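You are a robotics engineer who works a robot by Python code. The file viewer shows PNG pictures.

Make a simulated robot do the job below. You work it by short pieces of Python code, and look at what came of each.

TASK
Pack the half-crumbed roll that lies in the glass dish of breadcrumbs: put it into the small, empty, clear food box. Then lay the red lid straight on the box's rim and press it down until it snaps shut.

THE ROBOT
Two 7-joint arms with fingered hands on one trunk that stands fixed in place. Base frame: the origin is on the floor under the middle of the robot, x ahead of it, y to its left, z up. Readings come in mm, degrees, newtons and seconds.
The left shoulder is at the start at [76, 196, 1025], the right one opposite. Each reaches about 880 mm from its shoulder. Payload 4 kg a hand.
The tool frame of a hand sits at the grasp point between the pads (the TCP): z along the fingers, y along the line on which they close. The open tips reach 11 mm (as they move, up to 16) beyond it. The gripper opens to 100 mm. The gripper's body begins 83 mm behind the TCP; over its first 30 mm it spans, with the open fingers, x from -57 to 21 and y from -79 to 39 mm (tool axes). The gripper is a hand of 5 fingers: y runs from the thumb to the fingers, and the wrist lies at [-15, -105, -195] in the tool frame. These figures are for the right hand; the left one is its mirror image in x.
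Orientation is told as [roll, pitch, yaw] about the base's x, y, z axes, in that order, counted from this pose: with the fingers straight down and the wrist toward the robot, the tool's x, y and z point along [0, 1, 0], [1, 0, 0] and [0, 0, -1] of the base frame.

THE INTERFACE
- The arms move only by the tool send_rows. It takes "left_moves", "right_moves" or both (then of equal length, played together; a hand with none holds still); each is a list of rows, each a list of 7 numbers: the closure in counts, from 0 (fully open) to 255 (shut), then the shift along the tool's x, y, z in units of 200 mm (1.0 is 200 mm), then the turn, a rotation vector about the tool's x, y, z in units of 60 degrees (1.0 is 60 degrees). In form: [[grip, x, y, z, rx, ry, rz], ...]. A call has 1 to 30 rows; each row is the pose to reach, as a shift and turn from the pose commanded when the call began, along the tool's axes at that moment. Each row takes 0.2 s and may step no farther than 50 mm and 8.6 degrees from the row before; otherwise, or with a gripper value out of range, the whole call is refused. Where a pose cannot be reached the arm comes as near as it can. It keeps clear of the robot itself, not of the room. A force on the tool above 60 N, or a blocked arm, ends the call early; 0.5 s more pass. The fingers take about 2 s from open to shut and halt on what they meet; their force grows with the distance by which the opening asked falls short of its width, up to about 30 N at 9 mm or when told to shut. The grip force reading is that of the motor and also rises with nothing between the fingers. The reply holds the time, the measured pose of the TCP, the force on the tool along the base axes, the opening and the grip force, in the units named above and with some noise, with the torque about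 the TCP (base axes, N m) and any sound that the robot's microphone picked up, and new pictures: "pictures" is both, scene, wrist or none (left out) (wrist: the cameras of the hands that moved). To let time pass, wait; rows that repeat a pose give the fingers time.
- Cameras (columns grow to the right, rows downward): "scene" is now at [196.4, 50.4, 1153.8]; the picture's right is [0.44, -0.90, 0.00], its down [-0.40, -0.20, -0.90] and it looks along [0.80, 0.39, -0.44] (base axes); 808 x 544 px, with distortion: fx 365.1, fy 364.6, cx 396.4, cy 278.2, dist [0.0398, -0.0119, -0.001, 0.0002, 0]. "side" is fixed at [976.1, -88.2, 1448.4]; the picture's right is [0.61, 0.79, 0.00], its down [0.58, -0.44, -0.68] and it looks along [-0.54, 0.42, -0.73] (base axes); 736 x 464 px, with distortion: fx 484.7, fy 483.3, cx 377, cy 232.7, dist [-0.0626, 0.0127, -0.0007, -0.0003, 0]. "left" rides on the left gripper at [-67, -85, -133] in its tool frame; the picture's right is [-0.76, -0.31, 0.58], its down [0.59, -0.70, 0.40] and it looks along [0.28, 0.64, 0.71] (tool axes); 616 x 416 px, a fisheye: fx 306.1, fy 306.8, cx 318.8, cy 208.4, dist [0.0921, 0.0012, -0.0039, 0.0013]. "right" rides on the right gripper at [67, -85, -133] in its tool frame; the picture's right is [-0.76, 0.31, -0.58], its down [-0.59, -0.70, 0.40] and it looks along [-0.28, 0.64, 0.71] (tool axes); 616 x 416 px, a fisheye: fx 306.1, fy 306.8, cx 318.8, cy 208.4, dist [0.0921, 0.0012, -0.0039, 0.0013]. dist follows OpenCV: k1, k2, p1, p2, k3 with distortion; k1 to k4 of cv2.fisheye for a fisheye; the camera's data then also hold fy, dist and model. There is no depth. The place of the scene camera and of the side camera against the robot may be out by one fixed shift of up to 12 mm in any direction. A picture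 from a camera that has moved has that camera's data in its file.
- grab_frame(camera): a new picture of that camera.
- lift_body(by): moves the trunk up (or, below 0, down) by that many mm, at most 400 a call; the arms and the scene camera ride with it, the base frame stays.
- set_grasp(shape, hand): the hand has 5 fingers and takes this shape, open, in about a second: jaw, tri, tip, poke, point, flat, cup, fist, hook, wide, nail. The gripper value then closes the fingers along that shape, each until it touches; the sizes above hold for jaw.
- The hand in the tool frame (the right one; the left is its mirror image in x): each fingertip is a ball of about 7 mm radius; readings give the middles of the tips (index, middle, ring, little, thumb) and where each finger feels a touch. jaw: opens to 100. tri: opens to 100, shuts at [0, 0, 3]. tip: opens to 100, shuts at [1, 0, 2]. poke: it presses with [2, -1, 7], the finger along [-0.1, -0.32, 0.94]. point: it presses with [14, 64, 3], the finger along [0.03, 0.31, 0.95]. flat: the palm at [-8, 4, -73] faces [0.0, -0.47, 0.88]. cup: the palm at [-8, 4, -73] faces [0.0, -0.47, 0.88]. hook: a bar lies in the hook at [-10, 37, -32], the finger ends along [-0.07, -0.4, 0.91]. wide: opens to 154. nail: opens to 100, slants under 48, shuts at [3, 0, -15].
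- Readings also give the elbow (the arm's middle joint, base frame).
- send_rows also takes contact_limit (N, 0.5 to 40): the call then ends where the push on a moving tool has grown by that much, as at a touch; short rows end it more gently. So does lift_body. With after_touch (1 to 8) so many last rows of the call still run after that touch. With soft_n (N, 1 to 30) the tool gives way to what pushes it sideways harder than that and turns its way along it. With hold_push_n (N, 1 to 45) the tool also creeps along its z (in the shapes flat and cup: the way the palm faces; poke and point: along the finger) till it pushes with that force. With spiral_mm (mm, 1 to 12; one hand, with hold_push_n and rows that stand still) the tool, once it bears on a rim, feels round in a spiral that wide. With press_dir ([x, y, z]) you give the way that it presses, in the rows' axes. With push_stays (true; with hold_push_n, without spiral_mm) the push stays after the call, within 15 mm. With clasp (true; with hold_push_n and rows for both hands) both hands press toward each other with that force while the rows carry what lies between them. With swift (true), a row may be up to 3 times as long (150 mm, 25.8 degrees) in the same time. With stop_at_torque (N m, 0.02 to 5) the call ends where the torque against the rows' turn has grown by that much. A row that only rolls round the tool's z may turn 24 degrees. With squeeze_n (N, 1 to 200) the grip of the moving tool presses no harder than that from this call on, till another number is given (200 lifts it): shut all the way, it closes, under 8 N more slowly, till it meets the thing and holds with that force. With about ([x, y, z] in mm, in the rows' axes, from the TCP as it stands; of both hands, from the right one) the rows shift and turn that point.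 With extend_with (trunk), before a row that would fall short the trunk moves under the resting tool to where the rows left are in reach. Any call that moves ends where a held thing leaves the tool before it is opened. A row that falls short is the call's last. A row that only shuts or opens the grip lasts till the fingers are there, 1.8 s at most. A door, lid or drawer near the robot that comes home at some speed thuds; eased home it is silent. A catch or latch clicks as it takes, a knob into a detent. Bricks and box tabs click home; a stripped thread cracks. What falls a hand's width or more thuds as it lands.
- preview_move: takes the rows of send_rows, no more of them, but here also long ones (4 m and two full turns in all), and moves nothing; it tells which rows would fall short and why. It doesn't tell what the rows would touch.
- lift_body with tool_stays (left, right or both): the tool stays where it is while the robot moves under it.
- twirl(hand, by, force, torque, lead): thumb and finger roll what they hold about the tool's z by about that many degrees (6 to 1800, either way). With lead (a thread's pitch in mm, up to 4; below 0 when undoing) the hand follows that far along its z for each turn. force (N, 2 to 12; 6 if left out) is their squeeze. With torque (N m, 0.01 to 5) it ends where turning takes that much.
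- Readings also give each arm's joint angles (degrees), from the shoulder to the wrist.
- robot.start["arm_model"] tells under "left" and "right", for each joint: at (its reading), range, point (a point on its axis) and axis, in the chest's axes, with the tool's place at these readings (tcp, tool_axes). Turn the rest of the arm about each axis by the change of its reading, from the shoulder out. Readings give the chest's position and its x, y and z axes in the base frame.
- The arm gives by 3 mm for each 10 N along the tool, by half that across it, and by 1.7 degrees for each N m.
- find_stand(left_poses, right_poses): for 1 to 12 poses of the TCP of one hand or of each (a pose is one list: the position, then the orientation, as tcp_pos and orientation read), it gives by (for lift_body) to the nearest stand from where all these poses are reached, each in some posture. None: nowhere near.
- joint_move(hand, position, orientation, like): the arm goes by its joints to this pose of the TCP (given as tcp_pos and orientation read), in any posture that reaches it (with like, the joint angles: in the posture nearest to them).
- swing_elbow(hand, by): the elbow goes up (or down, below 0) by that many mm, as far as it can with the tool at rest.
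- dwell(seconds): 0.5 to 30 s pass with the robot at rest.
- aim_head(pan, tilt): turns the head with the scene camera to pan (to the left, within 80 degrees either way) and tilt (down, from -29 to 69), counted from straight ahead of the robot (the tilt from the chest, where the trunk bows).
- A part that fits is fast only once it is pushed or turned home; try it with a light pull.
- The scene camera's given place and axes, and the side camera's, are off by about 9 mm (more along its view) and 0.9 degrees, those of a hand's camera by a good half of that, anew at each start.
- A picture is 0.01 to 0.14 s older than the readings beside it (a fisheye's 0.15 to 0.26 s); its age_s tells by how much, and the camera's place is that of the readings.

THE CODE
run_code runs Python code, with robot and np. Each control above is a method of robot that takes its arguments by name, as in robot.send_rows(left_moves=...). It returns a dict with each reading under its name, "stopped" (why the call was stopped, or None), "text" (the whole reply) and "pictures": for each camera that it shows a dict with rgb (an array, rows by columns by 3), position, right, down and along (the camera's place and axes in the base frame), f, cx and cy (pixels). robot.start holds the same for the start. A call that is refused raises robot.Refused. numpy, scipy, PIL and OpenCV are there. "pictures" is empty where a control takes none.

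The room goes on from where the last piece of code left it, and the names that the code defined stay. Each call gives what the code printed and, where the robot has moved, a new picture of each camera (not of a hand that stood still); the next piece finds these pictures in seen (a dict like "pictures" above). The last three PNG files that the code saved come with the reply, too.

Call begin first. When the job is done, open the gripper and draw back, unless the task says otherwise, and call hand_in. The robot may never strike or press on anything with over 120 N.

Request:
begin()

```text
The code runs in /workdir/runs/start0.
clock: 0.0
left_tcp_pos: [406.4, 447.4, 1043.6]
left_orientation: [0.0, 0.0, 0.0]
left_force: [0.0, -0.1, -0.3]
left_ft_torque: [-0.01, 0.03, 0.05]
left_gripper_width: 100.0
left_finger_force: 0.1
left_shape: jaw
left_fingertips: [[-5.9, 55.2, -0.4], [10.8, 56.7, 4.2], [27.8, 58.0, -1.1], [43.1, 52.9, -20.8], [0.4, -58.4, 2.5]]
left_joint angles: [21.8, 82.0, 37.8, 114.6, 88.1, -103.5, 20.1]
left_elbow: [106.4, 538.6, 998.6]
right_tcp_pos: [567.2, 26.8, 1036.1]
right_orientation: [0.1, 0.0, 0.1]
right_force: [0.6, 0.3, 0.1]
right_ft_torque: [-0.01, 0.07, -0.01]
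right_gripper_width: 100.1
right_finger_force: 0.1
right_shape: jaw
right_fingertips: [[5.7, 54.6, 0.0], [-10.9, 57.4, 3.8], [-27.6, 56.9, -0.4], [-43.4, 52.7, -20.5], [0.3, -58.3, 3.2]]
right_joint angles: [123.2, 20.4, -82.3, 96.8, -103.4, 94.0, -105.0]
right_elbow: [381.8, -285.4, 1153.1]
trunk travel left (down, up): [-225.0, 522.0]
chest position: [56.7, 1.4, 1028.0]
chest axes: [[0.9819, 0.0005, -0.1895], [-0.0005, 1.0, -0.0002], [0.1895, 0.0002, 0.9819]]
head pan, tilt: [26.1, 26.3]
at 0 s; pictures: scene, right, left, side
```

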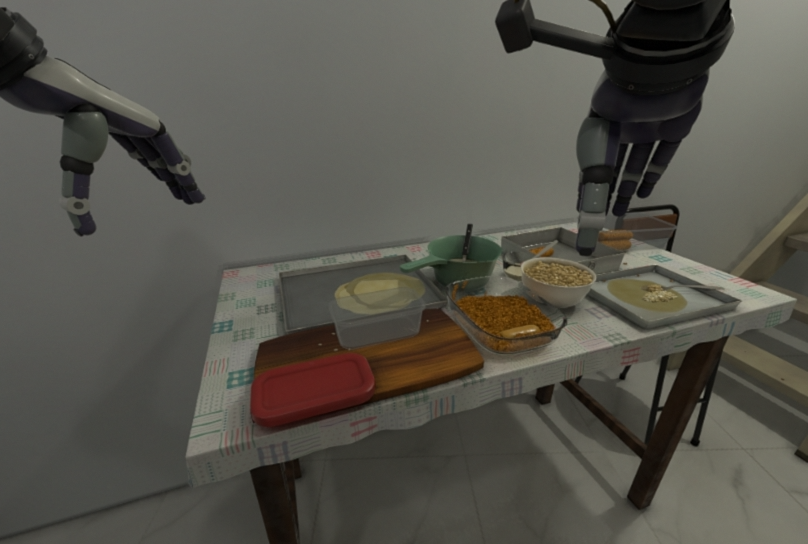

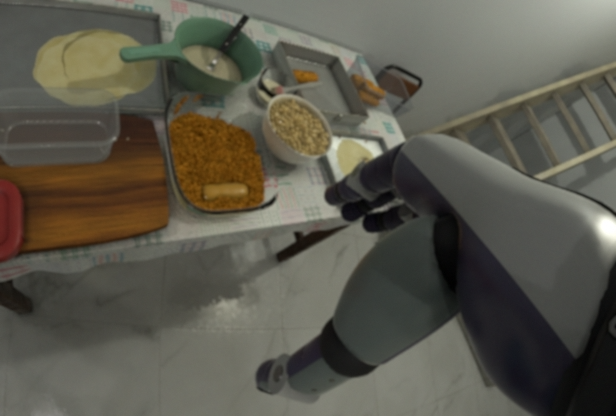

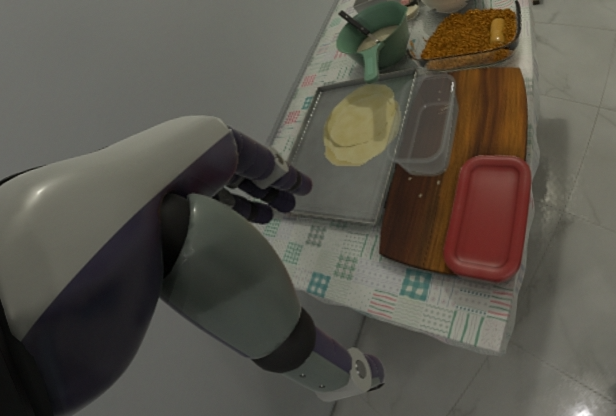

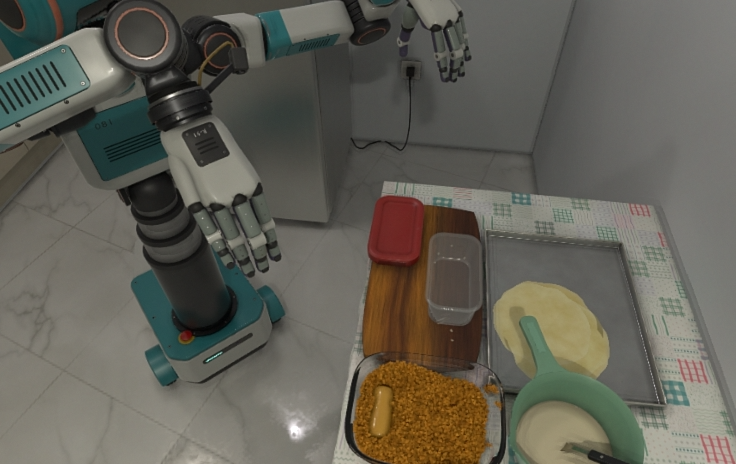

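```python
import numpy as np, cv2, os
from PIL import Image
print(robot.start.keys())
for k,v in robot.start['pictures'].items():
    print(k,{a:(b if a!='rgb' else b.shape) for a,b in v.items()})
print(robot.start['arm_model'])
print(robot.start['text'])
def crop(p,box,name,s=4):
    im=Image.fromarray(p['rgb'] if isinstance(p,dict) else p).crop(box)
    im=im.resize((int(im.width*s),int(im.height*s)),Image.BICUBIC); im.save(name)
P0=robot.start['pictures']
crop(P0['scene'],(230,220,600,440),'a.png',4)
crop(P0['side'],(330,180,600,464),'b.png',4)
crop(P0['left'],(360,0,560,300),'c.png',4)
```

```text
dict_keys(['stopped', 'text', 'clock', 'left_tcp_pos', 'left_orientation', 'left_force', 'left_ft_torque', 'left_gripper_width', 'left_finger_force', 'left_shape', 'left_fingertips', 'left_joint angles', 'left_elbow', 'right_tcp_pos', 'right_orientation', 'right_force', 'right_ft_torque', 'right_gripper_width', 'right_finger_force', 'right_shape', 'right_fingertips', 'right_joint angles', 'right_elbow', 'trunk travel left (down, up)', 'chest position', 'chest axes', 'head pan, tilt', 'pictures', 'arm_model'])
scene {'position': array([ 196.4,   50.4, 1153.8]), 'right': array([ 0.4405, -0.8978,  0.    ]), 'down': array([-0.3986, -0.1955, -0.8961]), 'along': array([ 0.8044,  0.3947, -0.4439]), 'f': 365.1, 'cx': 396.4, 'cy': 278.2, 'fy': 364.6, 'dist': array([ 0.0398, -0.0119, -0.001 ,  0.0002,  0.    ]), 'model': 'radial', 'age_s': 0.12, 'rgb': (544, 808, 3)}
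right {'position': array([ 479.9,   93.2, 1170.4]), 'right': array([ 0.3084, -0.7566,  0.5766]), 'down': array([-0.7028, -0.5897, -0.3979]), 'along': array([ 0.6411, -0.2826, -0.7135]), 'f': 306.1, 'cx': 318.8, 'cy': 208.4, 'fy': 306.8, 'dist': array([ 0.0921,  0.0012, -0.0039,  0.0013]), 'model': 'fisheye', 'age_s': 0.201, 'rgb': (416, 616, 3)}
left {'position': array([ 322.1,  381. , 1176.6]), 'right': array([-0.306 , -0.7578, -0.5763]), 'down': array([-0.704 ,  0.5876, -0.3989]), 'along': array([ 0.6409,  0.2836, -0.7133]), 'f': 306.1, 'cx': 318.8, 'cy': 208.4, 'fy': 306.8, 'dist': array([ 0.0921,  0.0012, -0.0039,  0.0013]), 'model': 'fisheye', 'age_s': 0.205, 'rgb': (416, 616, 3)}
side {'position': array([ 976.1,  -88.2, 1448.4]), 'right': array([0.6076, 0.7943, 0.    ]), 'down': array([ 0.5799, -0.4436, -0.6833]), 'along': array([-0.5427,  0.4152, -0.7302]), 'f': 484.7, 'cx': 377.0, 'cy': 232.7, 'fy': 483.3, 'dist': array([-0.0626,  0.0127, -0.0007, -0.0003,  0.    ]), 'model': 'radial', 'age_s': 0.128, 'rgb': (464, 736, 3)}
{'left': {'at': [21.84, 81.97, 37.84, 114.55, 88.12, -103.47, 20.08], 'range': [[-66.0, 170.0], [-23.0, 147.0], [-147.0, 147.0], [2.0, 144.0], [-164.0, 164.0], [-115.0, 115.0], [-172.0, 172.0]], 'point': [[19.5, 125.1, 0.3], [19.5, 196.0, 0.3], [24.9, 298.0, -13.1], [52.8, 538.5, -18.1], [105.2, 533.1, 73.7], [199.8, 461.3, 253.4], [240.6, 461.3, 216.6]], 'axis': [[0.0, -1.0, -0.0002], [0.9281, 0.0, 0.3724], [-0.052, -0.9902, 0.1295], [0.8605, -0.1102, -0.4973], [-0.4393, 0.3337, -0.8341], [-0.2295, -0.9393, -0.2549], [-0.7423, -0.0004, 0.6701]], 'slides': [False, False, False, False, False, False, False], 'tcp': [340.0, 446.3, 81.9], 'tool_axes': [[-0.0005, 1.0, 0.0001], [0.9819, 0.0005, 0.1895], [0.1895, 0.0002, -0.9819]]}, 'right': {'at': [123.18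, 20.41, -82.33, 96.77, -103.41, 93.96, -105.04], 'range': [[-66.0, 170.0], [-23.0, 147.0], [-147.0, 147.0], [2.0, 144.0], [-164.0, 164.0], [-115.0, 115.0], [-172.0, 172.0]], 'point': [[19.5, -125.4, 0.2], [19.5, -196.3, 0.2], [100.3, -232.3, 53.0], [295.3, -287.8, 185.5], [332.1, -197.3, 226.2], [358.4, 10.2, 277.6], [399.2, 10.3, 240.7]], 'axis': [[0.0, -1.0, -0.0002], [0.5476, 0.0001, -0.8368], [0.7843, -0.3487, 0.5131], [-0.5816, -0.1252, 0.8038], [0.1221, 0.9635, 0.2384], [-0.6474, 0.2594, -0.7166], [0.742, 0.0001, -0.6703]], 'slides': [False, False, False, False, False, False, False], 'tcp': [498.6, 25.3, 106.0], 'tool_axes': [[-0.0002, 1.0, 0.0], [0.9819, 0.0002, 0.1892], [0.1892, 0.0, -0.9819]]}}
clock: 0.0
left_tcp_pos: [406.4, 447.4, 1043.6]
left_orientation: [0.0, 0.0, 0.0]
left_force: [0.0, -0.1, -0.3]
left_ft_torque: [-0.01, 0.03, 0.05]
left_gripper_width: 100.0
left_finger_force: 0.1
left_shape: jaw
left_fingertips: [[-5.9, 55.2, -0.4], [10.8, 56.7, 4.2], [27.8, 58.0, -1.1], [43.1, 52.9, -20.8], [0.4, -58.4, 2.5]]
left_joint angles: [21.8, 82.0, 37.8, 114.6, 88.1, -103.5, 20.1]
left_elbow: [106.4, 538.6, 998.6]
right_tcp_pos: [567.2, 26.8, 1036.1]
right_orientation: [0.1, 0.0, 0.1]
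right_force: [0.6, 0.3, 0.1]
right_ft_torque: [-0.01, 0.07, -0.01]
right_gripper_width: 100.1
right_finger_force: 0.1
right_shape: jaw
right_fingertips: [[5.7, 54.6, 0.0], [-10.9, 57.4, 3.8], [-27.6, 56.9, -0.4], [-43.4, 52.7, -20.5], [0.3, -58.3, 3.2]]
right_joint angles: [123.2, 20.4, -82.3, 96.8, -103.4, 94.0, -105.0]
right_elbow: [381.8, -285.4, 1153.1]
trunk travel left (down, up): [-225.0, 522.0]
chest position: [56.7, 1.4, 1028.0]
chest axes: [[0.9819, 0.0005, -0.1895], [-0.0005, 1.0, -0.0002], [0.1895, 0.0002, 0.9819]]
head pan, tilt: [26.1, 26.3]
at 0 s; pictures: a.png, b.png, c.png
```

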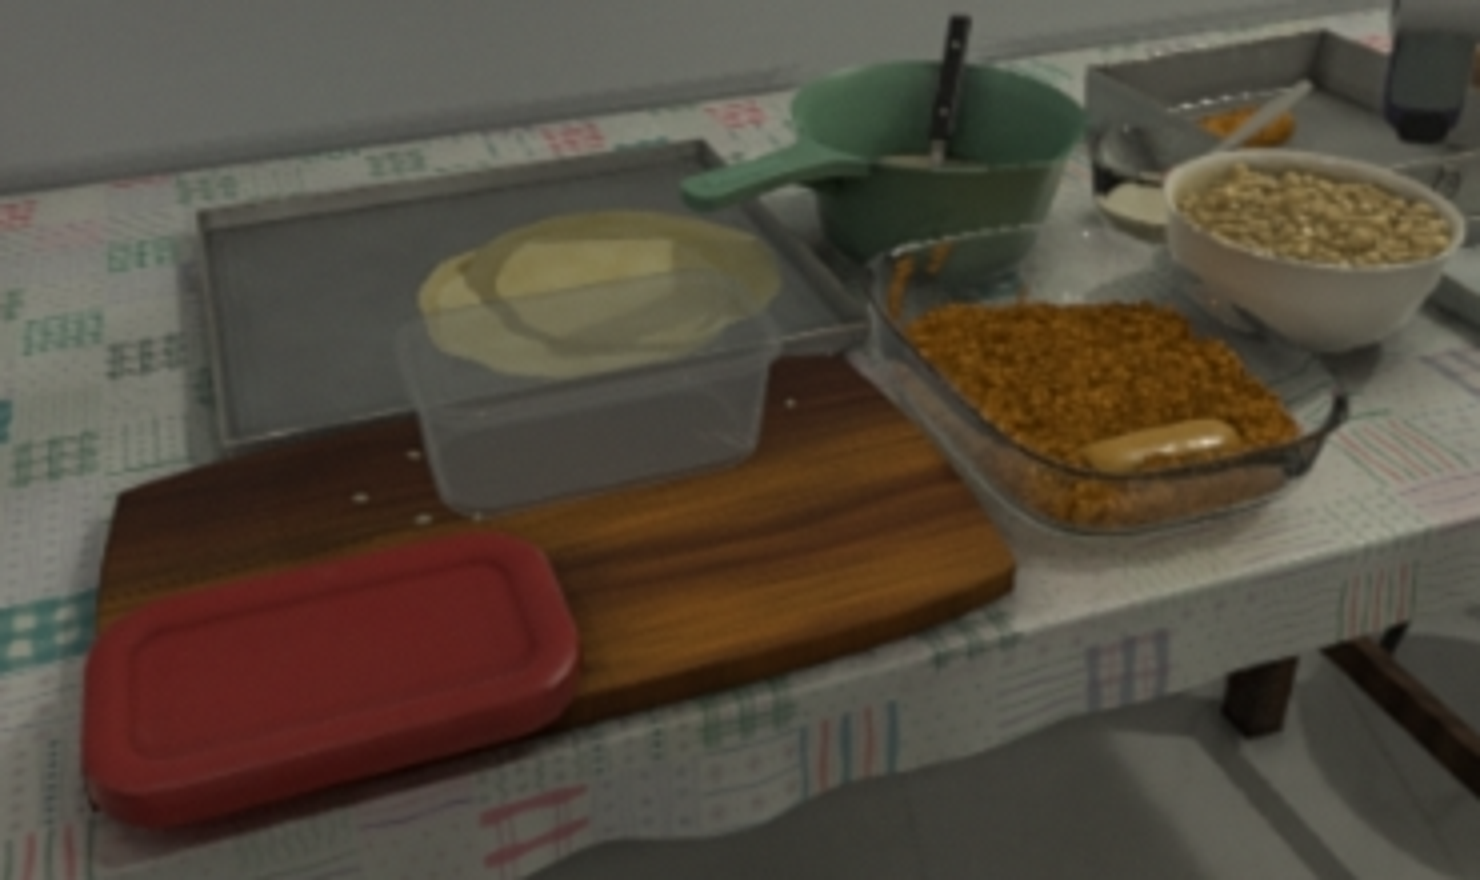

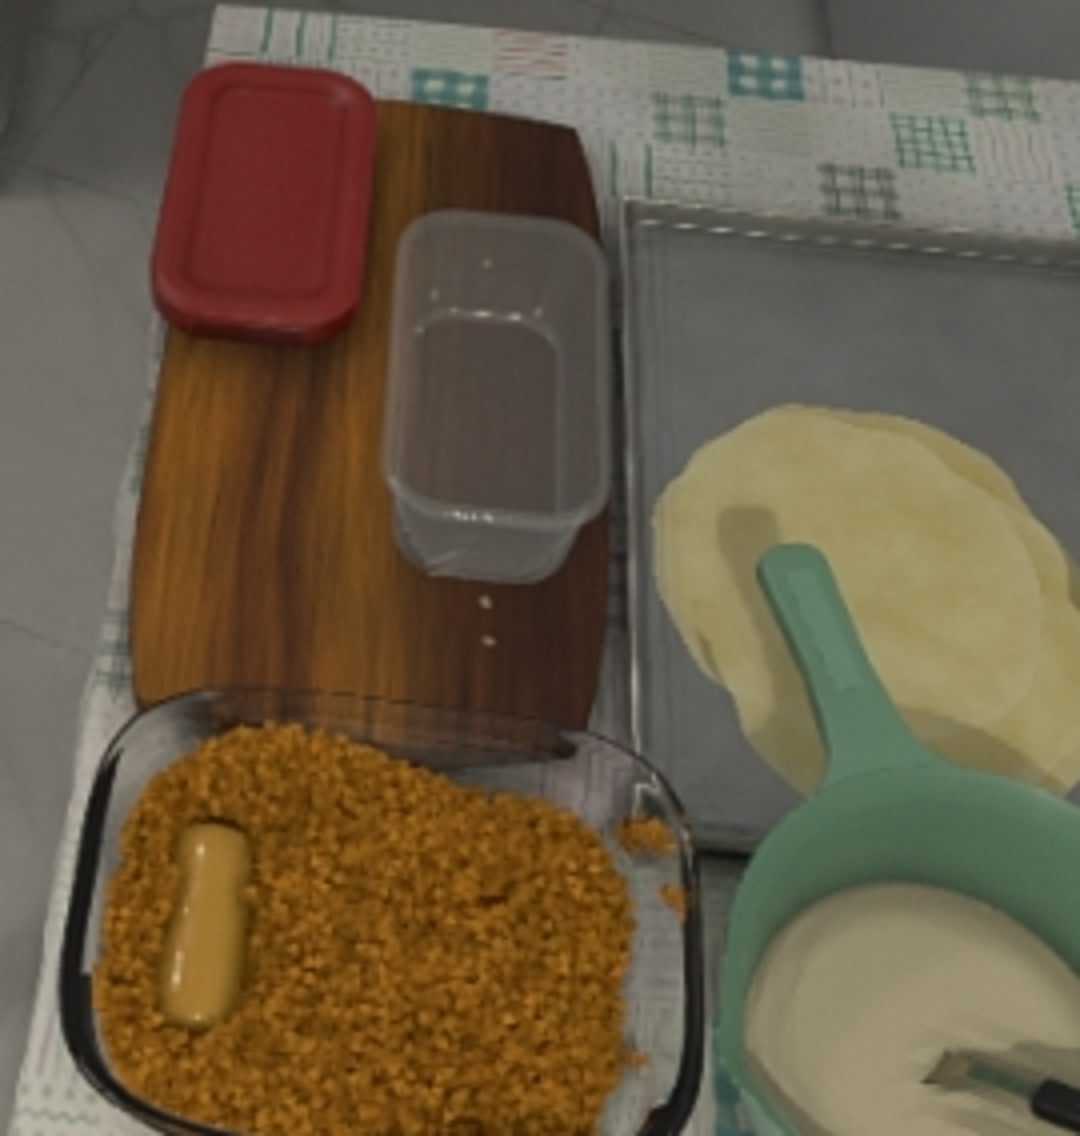

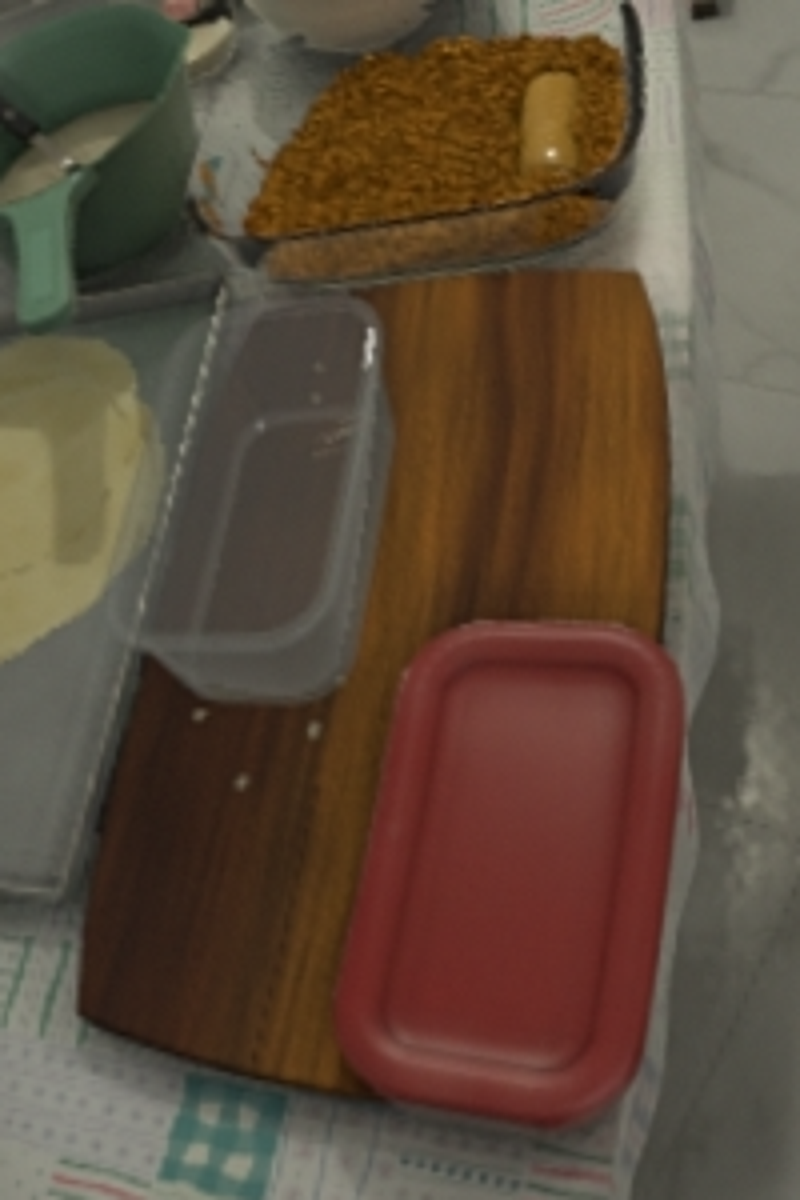

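```python
from scipy.spatial.transform import Rotation as Rot
from scipy.optimize import least_squares
np.set_printoptions(precision=1,suppress=True,linewidth=160)
def Km(p): return np.array([[p['f'],0,p['cx']],[0,p['fy'],p['cy']],[0,0,1.]])
def Rc(p):
    R=np.array([p['right'],p['down'],p['along']],float)
    u,s,vt=np.linalg.svd(R); return u@vt
def ray(p,uv):
    uv=np.array(uv,float).reshape(-1,1,2)
    if p['model']=='fisheye':
        n=cv2.fisheye.undistortPoints(uv,Km(p),np.array(p['dist'],float)[:4].reshape(4,1))
    else:
        n=cv2.undistortPoints(uv,Km(p),np.array(p['dist'],float))
    n=n.reshape(-1,2); d=np.c_[n,np.ones(len(n))]@Rc(p)
    d/=np.linalg.norm(d,axis=1)[:,None]
    return d[0] if len(d)==1 else d
def proj(p,X):
    X=np.array(X,float).reshape(-1,3); c=(X-np.array(p['position']))@Rc(p).T
    if p['model']=='fisheye':
        r=np.hypot(c[:,0],c[:,1]); th=np.arctan2(r,c[:,2]); k=p['dist']
        td=th*(1+k[0]*th**2+k[1]*th**4+k[2]*th**6+k[3]*th**8)
        uv=np.c_[p['f']*td*c[:,0]/np.maximum(r,1e-9)+p['cx'],p['fy']*td*c[:,1]/np.maximum(r,1e-9)+p['cy']]
    else:
        uv=cv2.projectPoints(c,np.zeros(3),np.zeros(3),Km(p),np.array(p['dist'],float))[0].reshape(-1,2)
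    return uv[0] if len(uv)==1 else uv
def onz(p,uv,z):
    d=np.atleast_2d(ray(p,uv)); o=np.array(p['position']); X=o+d*((z-o[2])/d[:,2])[:,None]
    return X[0] if len(X)==1 else X
def tri(obs):
    A=np.zeros((3,3));b=np.zeros(3)
    for p,uv in obs:
        d=ray(p,uv);M=np.eye(3)-np.outer(d,d);A+=M;b+=M@np.array(p['position'])
    X=np.linalg.solve(A,b)
    return X,[np.round(proj(p,X)-np.array(uv),1) for p,uv in obs]
S,D,L,R_=P0['scene'],P0['side'],P0['left'],P0['right']
print('roll',tri([(S,(520,331)),(D,(382,411)),(L,(497,30)),(R_,(226,191))]))
print('lid c',tri([(S,(313,387)),(D,(397,229)),(L,(488,214))]))
print('board corner front right',tri([(S,(483.3,362)),(D,(364,355)),(L,(519.5,68)),(R_,(168,226))]))
print('board corner back left',tri([(S,(259.5,343)),(D,(474,212)),(L,(380,253.5))]))
print('crumb',tri([(S,(320,344.3)),(D,(451.7,245.7)),(L,(420,195.5))]))
print('crumb',tri([(S,(427.5,320.7)),(D,(452.2,340)),(L,(439.7,91.7))]))
print('box rim c',tri([(S,(378,303)),(D,(455,272)),(L,(423,117))]))
crop(R_,(0,60,340,290),'a.png',4)
```

```text
roll (array([751.2,  85.2, 787.9]), [array([2.1, 6. ]), array([-4.2, -5.5]), array([-4.5,  2.1]), array([ 5.5, -5.2])])
lid c (array([493.4, 325.6, 785. ]), [array([0. , 4.6]), array([-1.4, -1.7]), array([-5.1, -3.3])])
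board corner front right (array([658.3, 122.6, 775.4]), [array([2.6, 7. ]), array([-3.5, -5.7]), array([-4.2,  1.6]), array([ 5.4, -6.8])])
board corner back left (array([545.2, 481.4, 775.2]), [array([-1.6,  3.9]), array([-1.2, -0.7]), array([-3.8, -4. ])])
crumb (array([584.6, 383.3, 777.8]), [array([-0.3,  4. ]), array([-1.1, -1.2]), array([-4. , -3.2])])
crumb (array([730.5, 244.9, 779.7]), [array([1.8, 3.2]), array([-2. , -1.8]), array([-4.7, -1.1])])
box rim c (array([659.8, 309.8, 833.7]), [array([1.4, 5.6]), array([-1.7, -2.4]), array([-6.2, -3.2])])
at 0 s; pictures: a.png
```

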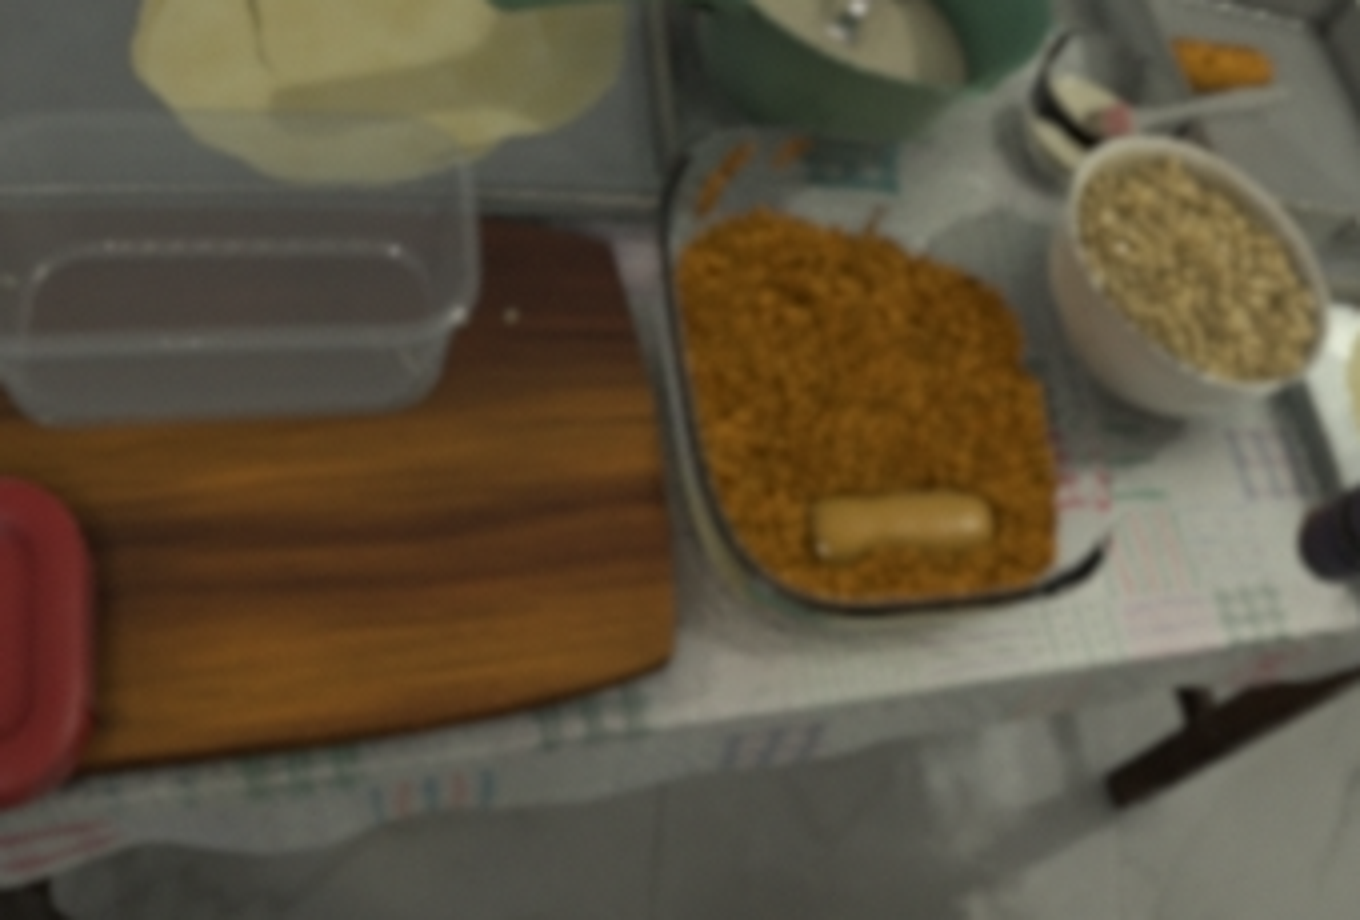

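```python
def ortho(p,z,x0=380,x1=1000,y0=-100,y1=560,s=1.5,grid=50):
    xs=np.arange(x1,x0,-1/s); ys=np.arange(y1,y0,-1/s)
    XX,YY=np.meshgrid(xs,ys,indexing='ij')
    uv=proj(p,np.c_[XX.ravel(),YY.ravel(),np.full(XX.size,z)]).astype(np.float32)
    im=cv2.remap(p['rgb'],uv[:,0].reshape(XX.shape),uv[:,1].reshape(XX.shape),cv2.INTER_CUBIC)
    im=np.ascontiguousarray(im)
    if grid:
        for x in range(int(np.ceil(x0/grid)*grid),int(x1),grid):
            r=int((x1-x)*s); cv2.line(im,(0,r),(12,r),(0,255,255),1); cv2.putText(im,str(x),(14,r+4),0,0.4,(0,255,255),1)
            for y in range(int(np.ceil(y0/grid)*grid),int(y1),grid):
                c=int((y1-y)*s); cv2.drawMarker(im,(c,r),(0,255,255),0,5,1)
        for y in range(int(np.ceil(y0/grid)*grid),int(y1),grid):
            c=int((y1-y)*s); cv2.putText(im,str(y),(c-12,12),0,0.4,(0,255,255),1)
    return im
Image.fromarray(ortho(D,780)).save('a.png')
Image.fromarray(ortho(L,780)).save('b.png')
Image.fromarray(ortho(R_,780)).save('c.png')
```

```text
at 0 s; pictures: a.png, b.png, c.png
```

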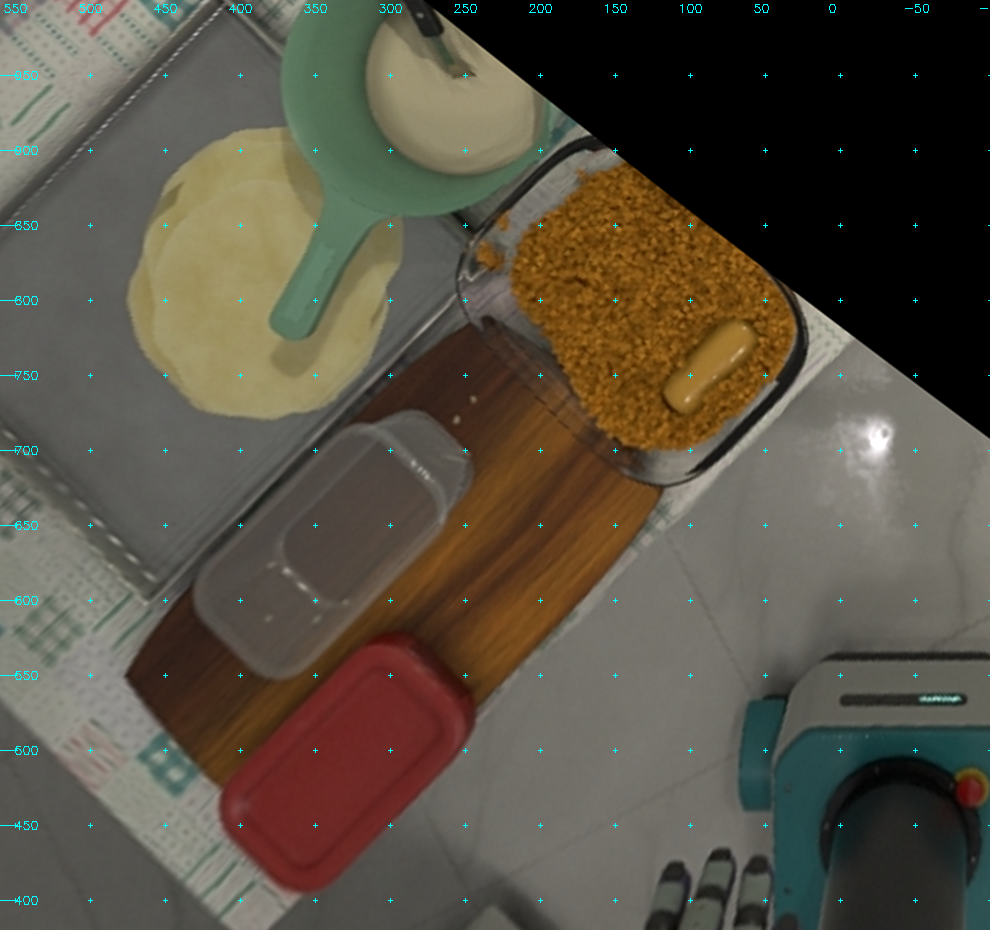

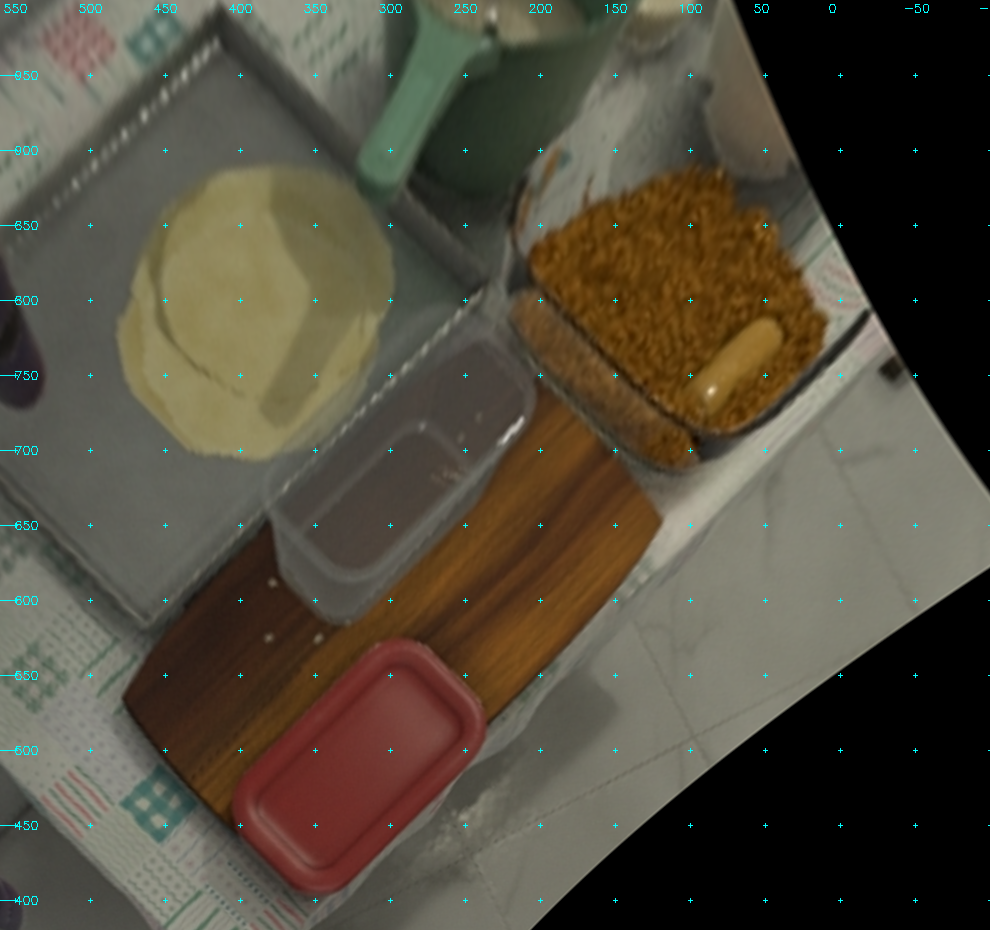

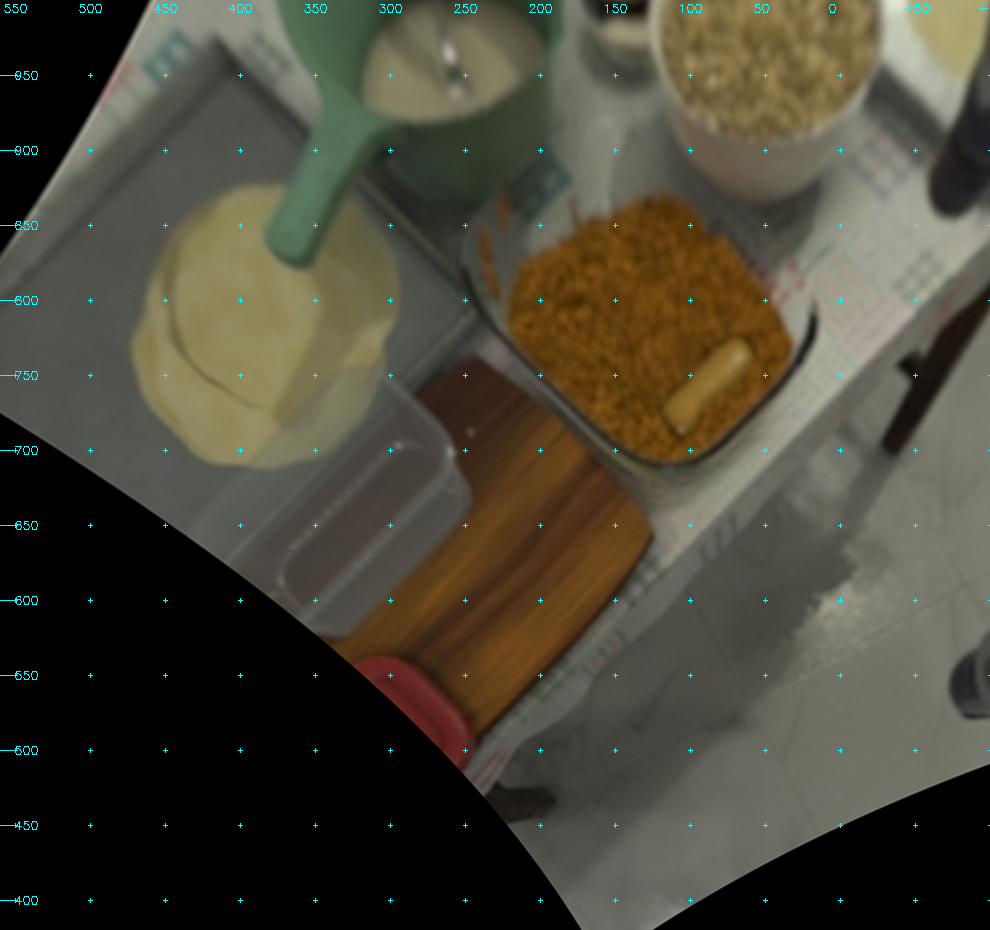

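```python
R0=np.array([[0,1,0],[1,0,0],[0,0,-1.]])
def Rof(o): return Rot.from_euler('xyz',o,degrees=True).as_matrix()@R0
def oof(R): return Rot.from_matrix(R@R0.T).as_euler('xyz',degrees=True)
ST={'last':robot.start}
GR={'left':0,'right':0}
def pose(h,r=None):
    r=r or ST['last']; return np.array(r[h+'_tcp_pos'],float),Rof(r[h+'_orientation'])
def mkrows(h,pos,ori,grip=None,step=35,astep=6,start=None,n=None):
    p,R=start or pose(h); Rt=Rof(ori) if np.ndim(ori)==1 else ori
    d=R.T@(np.array(pos,float)-p); rv=Rot.from_matrix(R.T@Rt).as_rotvec(degrees=True)
    n=n or max(1,int(np.ceil(max(np.linalg.norm(d)/step,np.linalg.norm(rv)/astep))))
    g=GR[h] if grip is None else grip
    return [[g,*(d*(i+1)/n/200),*(rv*(i+1)/n/60)] for i in range(n)]
def show(r,h):
    print(h,'t',r['clock'],'pos',r[h+'_tcp_pos'],'ori',r[h+'_orientation'],'F',r[h+'_force'],'T',r[h+'_ft_torque'],'w',r[h+'_gripper_width'],'ff',r[h+'_finger_force'],'stop',r['stopped'])
def send(h,rows,quiet=False,**kw):
    rows=[[float(v) for v in row] for row in rows]
    r=robot.send_rows(**{h+'_moves':rows},**kw); ST['last']=r; GR[h]=rows[-1][0]
    if not quiet: show(r,h)
    for ln in r['text'].split('\n'):
        if any(w in ln.lower() for w in ['sound','short','click','thud','heard']): print('  >>',ln)
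    return r
def go(h,pos,ori,grip=None,step=35,astep=6,hold=0,**kw):
    rows=mkrows(h,pos,ori,grip,step,astep)
    rows+= [rows[-1]]*hold
    assert len(rows)<=30,len(rows)
    return send(h,rows,**kw)
def prev(h,pos,ori,**k):
    r=robot.preview_move(**{h+'_moves':[[float(v) for v in x] for x in mkrows(h,pos,ori,**k)]}); print(r['text'] if isinstance(r,dict) else r)
for h in ['left','right']:
    for nm,ps in [('roll',[[751,85,785,0,0,45],[751,85,900,0,0,45]]),('box',[[660,310,790,0,0,45],[660,310,900,0,0,45]]),('lid',[[493,326,780,0,0,45]])]:
        r=robot.find_stand(**{h+'_poses':ps}); print(h,nm,r['text'] if isinstance(r,dict) else r)
prev('right',[751,85,900],[0,0,45]); prev('right',[660,310,900],[0,0,45])
prev('left',[751,85,900],[0,0,45]); prev('left',[660,310,900],[0,0,45]); prev('left',[493,326,790],[0,0,45])
```

```text
left roll by: -200.0
left box by: 0.0
left lid by: 0.0
right roll by: None
right box by: None
right lid by: -100.0
right hand would fall short: row 8 (row 8: joint 7 at its end (1 is at the shoulder); short by 28.0 mm and 5.0 degrees; another posture of the arm reaches the last pose; with extend_with the robot looks for a place from which the rows are in reach)
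right fingertips at the last pose, as now bent (base frame): [[785.0, 126.0, 901.0], [799.0, 115.0, 897.0], [811.0, 103.0, 901.0], [819.0, 90.0, 922.0], [710.0, 42.0, 899.0]]
right hand would fall short: row 10 (row 10: joint 2 at its end (1 is at the shoulder); short by 24.0 mm and 3.0 degrees; no clear posture reaches the last pose from here; it does with the tool turned by [21.0, -21.0, 0.0] degrees about the base axes; with extend_with the robot looks for a place from which the rows are in reach)
right fingertips at the last pose, as now bent (base frame): [[695.0, 351.0, 901.0], [708.0, 341.0, 897.0], [720.0, 329.0, 901.0], [728.0, 315.0, 922.0], [619.0, 267.0, 898.0]]
left hand would fall short: row 12, 13, 14, 15 (row 12: joint 1, 2 at its end (1 is at the shoulder); short by 13.0 mm and 1.0 degrees; the last pose is in reach with the trunk moved by -50.0 mm; with extend_with the robot looks for a place from which the rows are in reach)
left fingertips at the last pose, as now bent (base frame): [[794.0, 119.0, 900.0], [784.0, 132.0, 896.0], [773.0, 145.0, 900.0], [758.0, 152.0, 921.0], [710.0, 43.0, 897.0]]
every row is in reach
left fingertips at the last pose, as now bent (base frame): [[703.0, 344.0, 900.0], [693.0, 357.0, 896.0], [681.0, 370.0, 900.0], [667.0, 377.0, 921.0], [619.0, 268.0, 897.0]]
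every row is in reach
left fingertips at the last pose, as now bent (base frame): [[536.0, 360.0, 790.0], [526.0, 373.0, 786.0], [514.0, 386.0, 790.0], [500.0, 393.0, 811.0], [452.0, 284.0, 787.0]]
at 0 s; pictures: scene, side
```

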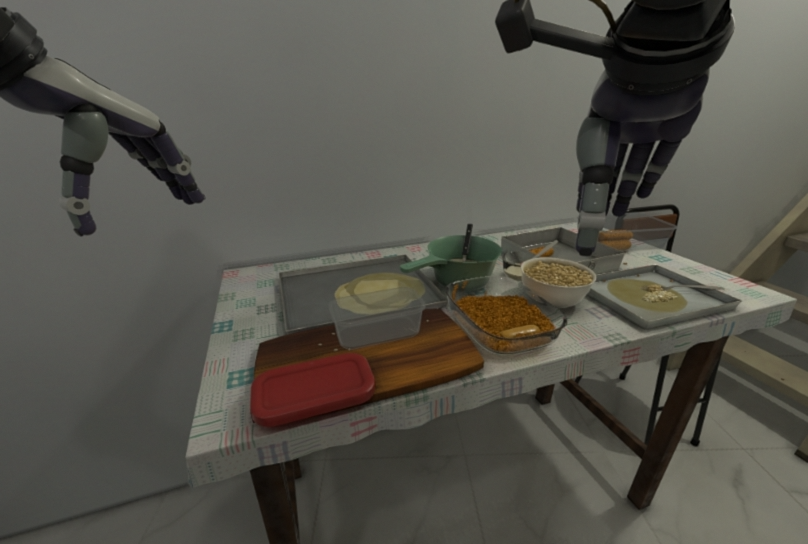

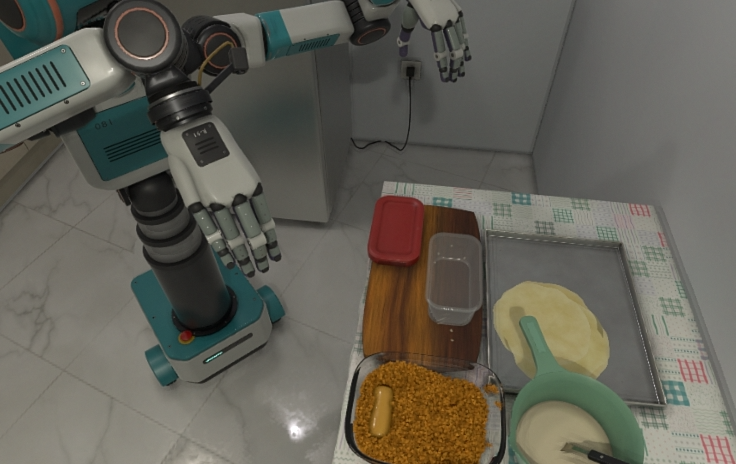

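```python
prev('right',[450,-250,1080],[0,0,0])
go('right',[450,-250,1080],[0,0,0])
V=[]
def snap(h='left',tag=''):
    r=robot.dwell(seconds=0.5); ST['last']=r
    g=robot.grab_frame(camera=h)
    p=g['pictures'][h] if 'pictures' in g else g
    p=dict(p); p['tcp'],p['Rt']=pose(h,r); p['tag']=tag; p['hand']=h; p['tips']=np.array(r[h+'_fingertips']); V.append(p); return p
p=snap(); print(p.keys(),p['position'],p['tcp'])
go('left',[420,400,1000],[0,0,20]); snap()
go('left',[450,400,950],[0,0,45]); snap()
for i in range(3): Image.fromarray(V[i]['rgb']).save('v%d.png'%i)
```

```text
every row is in reach
right fingertips at the last pose, as now bent (base frame): [[504.0, -245.0, 1082.0], [506.0, -262.0, 1078.0], [506.0, -279.0, 1082.0], [502.0, -294.0, 1103.0], [391.0, -251.0, 1079.0]]
right t 3.1 pos [446.4, -248.2, 1082.0] ori [0.0, 0.1, 0.2] F [-0.1, 0.1, -0.4] T [0.01, -0.02, -0.02] w 100.1 ff 0.0 stop None
dict_keys(['position', 'right', 'down', 'along', 'f', 'cx', 'cy', 'fy', 'dist', 'model', 'age_s', 'rgb', 'tcp', 'Rt', 'tag', 'hand', 'tips']) [ 319.8  380.9 1175.5] [ 405.1  447.8 1043.8]
left t 4.9 pos [421.9, 400.0, 998.7] ori [-0.1, -0.1, 20.3] F [-0.8, -0.4, 0.3] T [0.02, 0.02, -0.04] w 100.0 ff 0.0 stop None
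left t 6.8 pos [450.2, 401.6, 950.0] ori [0.3, 0.0, 45.3] F [0.4, -0.2, 0.0] T [0.01, 0.06, -0.01] w 100.0 ff 0.0 stop None
at 7 s; pictures: scene, right, left, side, v0.png, v1.png, v2.png
```

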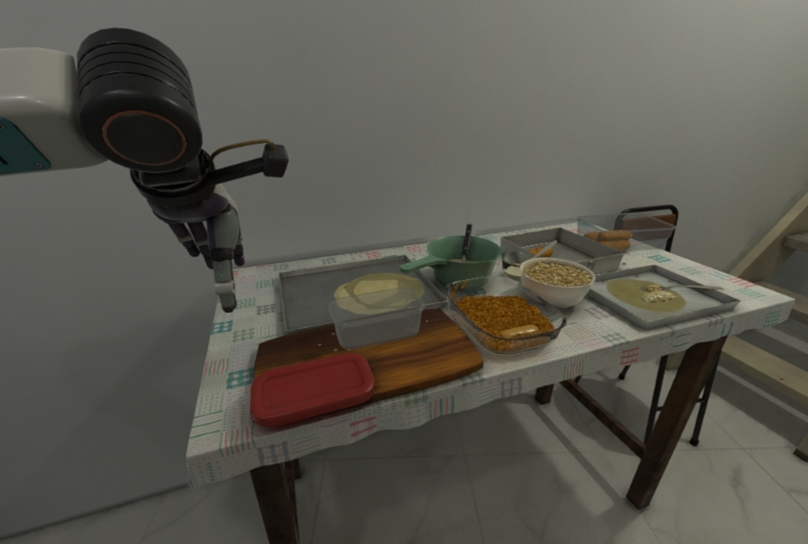

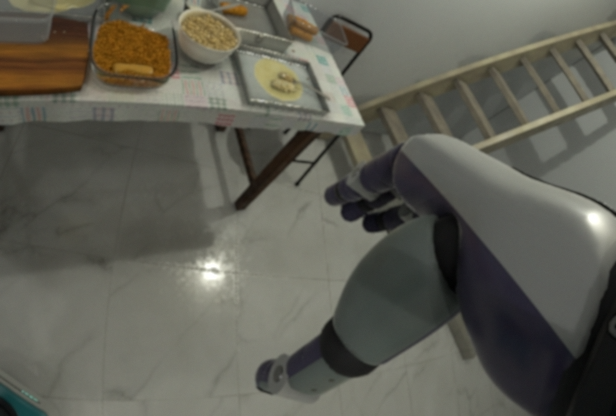

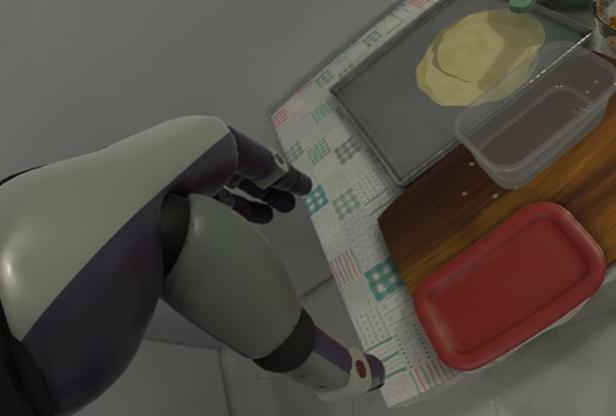

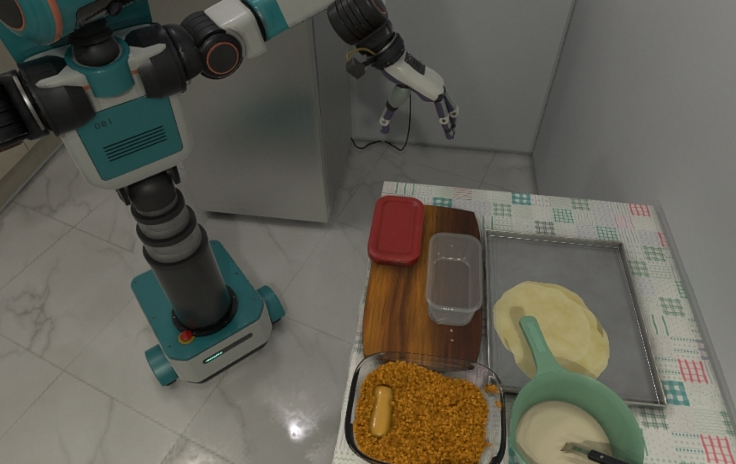

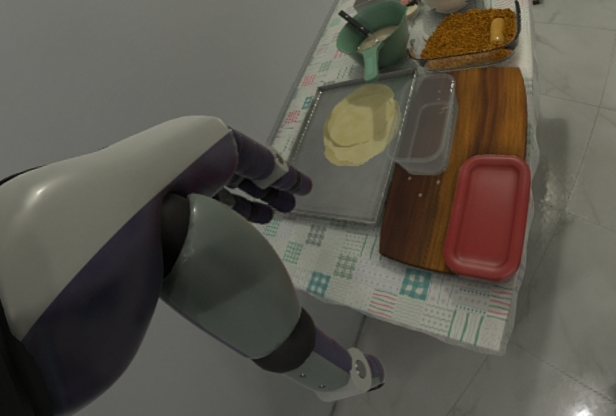

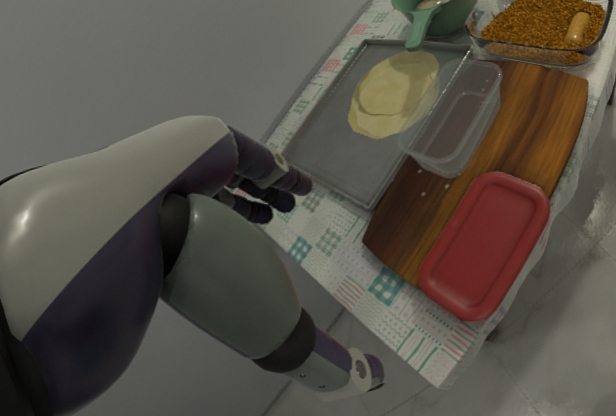

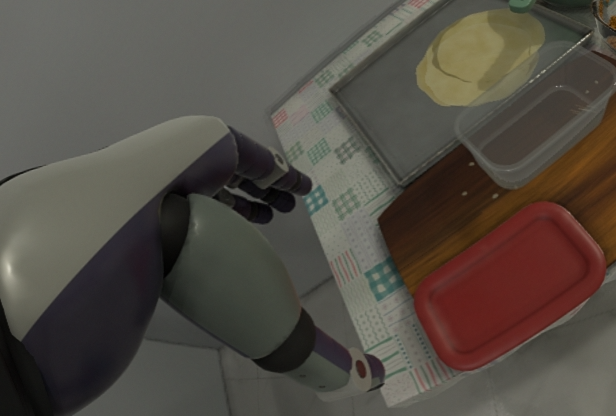

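```python
rs=[robot.dwell(seconds=0.5) for i in range(5)]
for r in rs: print(r['left_tcp_pos'],r['left_orientation'],r['left_joint angles'])
ST['last']=rs[-1]
for pos,ori in [([450,420,880],[0,0,30]),([540,400,900],[0,0,20]),([600,380,910],[0,0,45]),([560,300,930],[0,0,70]),([520,300,930],[0,0,10]),([620,250,920],[0,0,0])]:
    rr=robot.preview_move(left_moves=[[float(v) for v in x] for x in mkrows('left',pos,ori)])
    if 'every row' not in rr['text']: print('skip',pos,rr['text']); continue
    go('left',pos,ori); snap()
def sheet(ps,name,cols=2):
    ims=[p['rgb'] if isinstance(p,dict) else p for p in ps]
    while len(ims)%cols: ims.append(np.zeros_like(ims[0]))
    Image.fromarray(np.vstack([np.hstack(ims[i:i+cols]) for i in range(0,len(ims),cols)])).save(name)
sheet(V[3:],'a.png')
```

```text
[451.3, 401.8, 950.0] [0.1, 0.1, 44.9] [4.9, 103.0, 22.6, 128.3, 73.3, -92.1, 85.1]
[451.4, 401.9, 949.6] [0.1, 0.1, 44.9] [4.8, 103.0, 22.5, 128.3, 73.2, -92.0, 85.0]
[451.5, 401.9, 949.6] [0.1, 0.1, 44.9] [4.8, 103.0, 22.5, 128.3, 73.2, -92.0, 85.0]
[451.5, 401.9, 949.6] [0.1, 0.1, 44.9] [4.8, 103.0, 22.5, 128.3, 73.2, -92.0, 85.0]
[451.5, 401.9, 949.6] [0.1, 0.1, 44.9] [4.8, 103.0, 22.5, 128.3, 73.2, -92.0, 85.0]
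left t 10.9 pos [447.8, 419.6, 880.6] ori [-0.1, 0.0, 30.0] F [0.1, 0.2, 0.8] T [0.01, 0.0, 0.02] w 100.0 ff 0.1 stop None
left t 12.4 pos [538.5, 398.7, 900.2] ori [0.4, 0.1, 20.1] F [0.7, 0.0, -0.3] T [-0.02, -0.01, 0.0] w 100.0 ff 0.0 stop None
left t 14.4 pos [599.2, 379.6, 910.0] ori [0.3, -0.1, 44.7] F [0.1, 0.3, 0.5] T [0.01, -0.04, 0.02] w 100.0 ff 0.0 stop None
left t 16.3 pos [561.6, 300.7, 931.0] ori [0.1, 0.1, 70.7] F [0.5, 0.7, 0.1] T [-0.02, 0.02, 0.01] w 100.0 ff 0.1 stop None
left t 19.4 pos [520.7, 298.3, 930.8] ori [0.0, -0.3, 9.8] F [0.7, 0.4, 0.3] T [0.0, -0.01, 0.03] w 100.0 ff 0.0 stop None
left t 21.1 pos [618.7, 252.0, 920.9] ori [-0.1, 0.2, -0.1] F [-0.9, -0.5, -0.3] T [0.0, -0.05, -0.01] w 100.0 ff 0.0 stop None
at 22 s; pictures: scene, left, side, a.png
```

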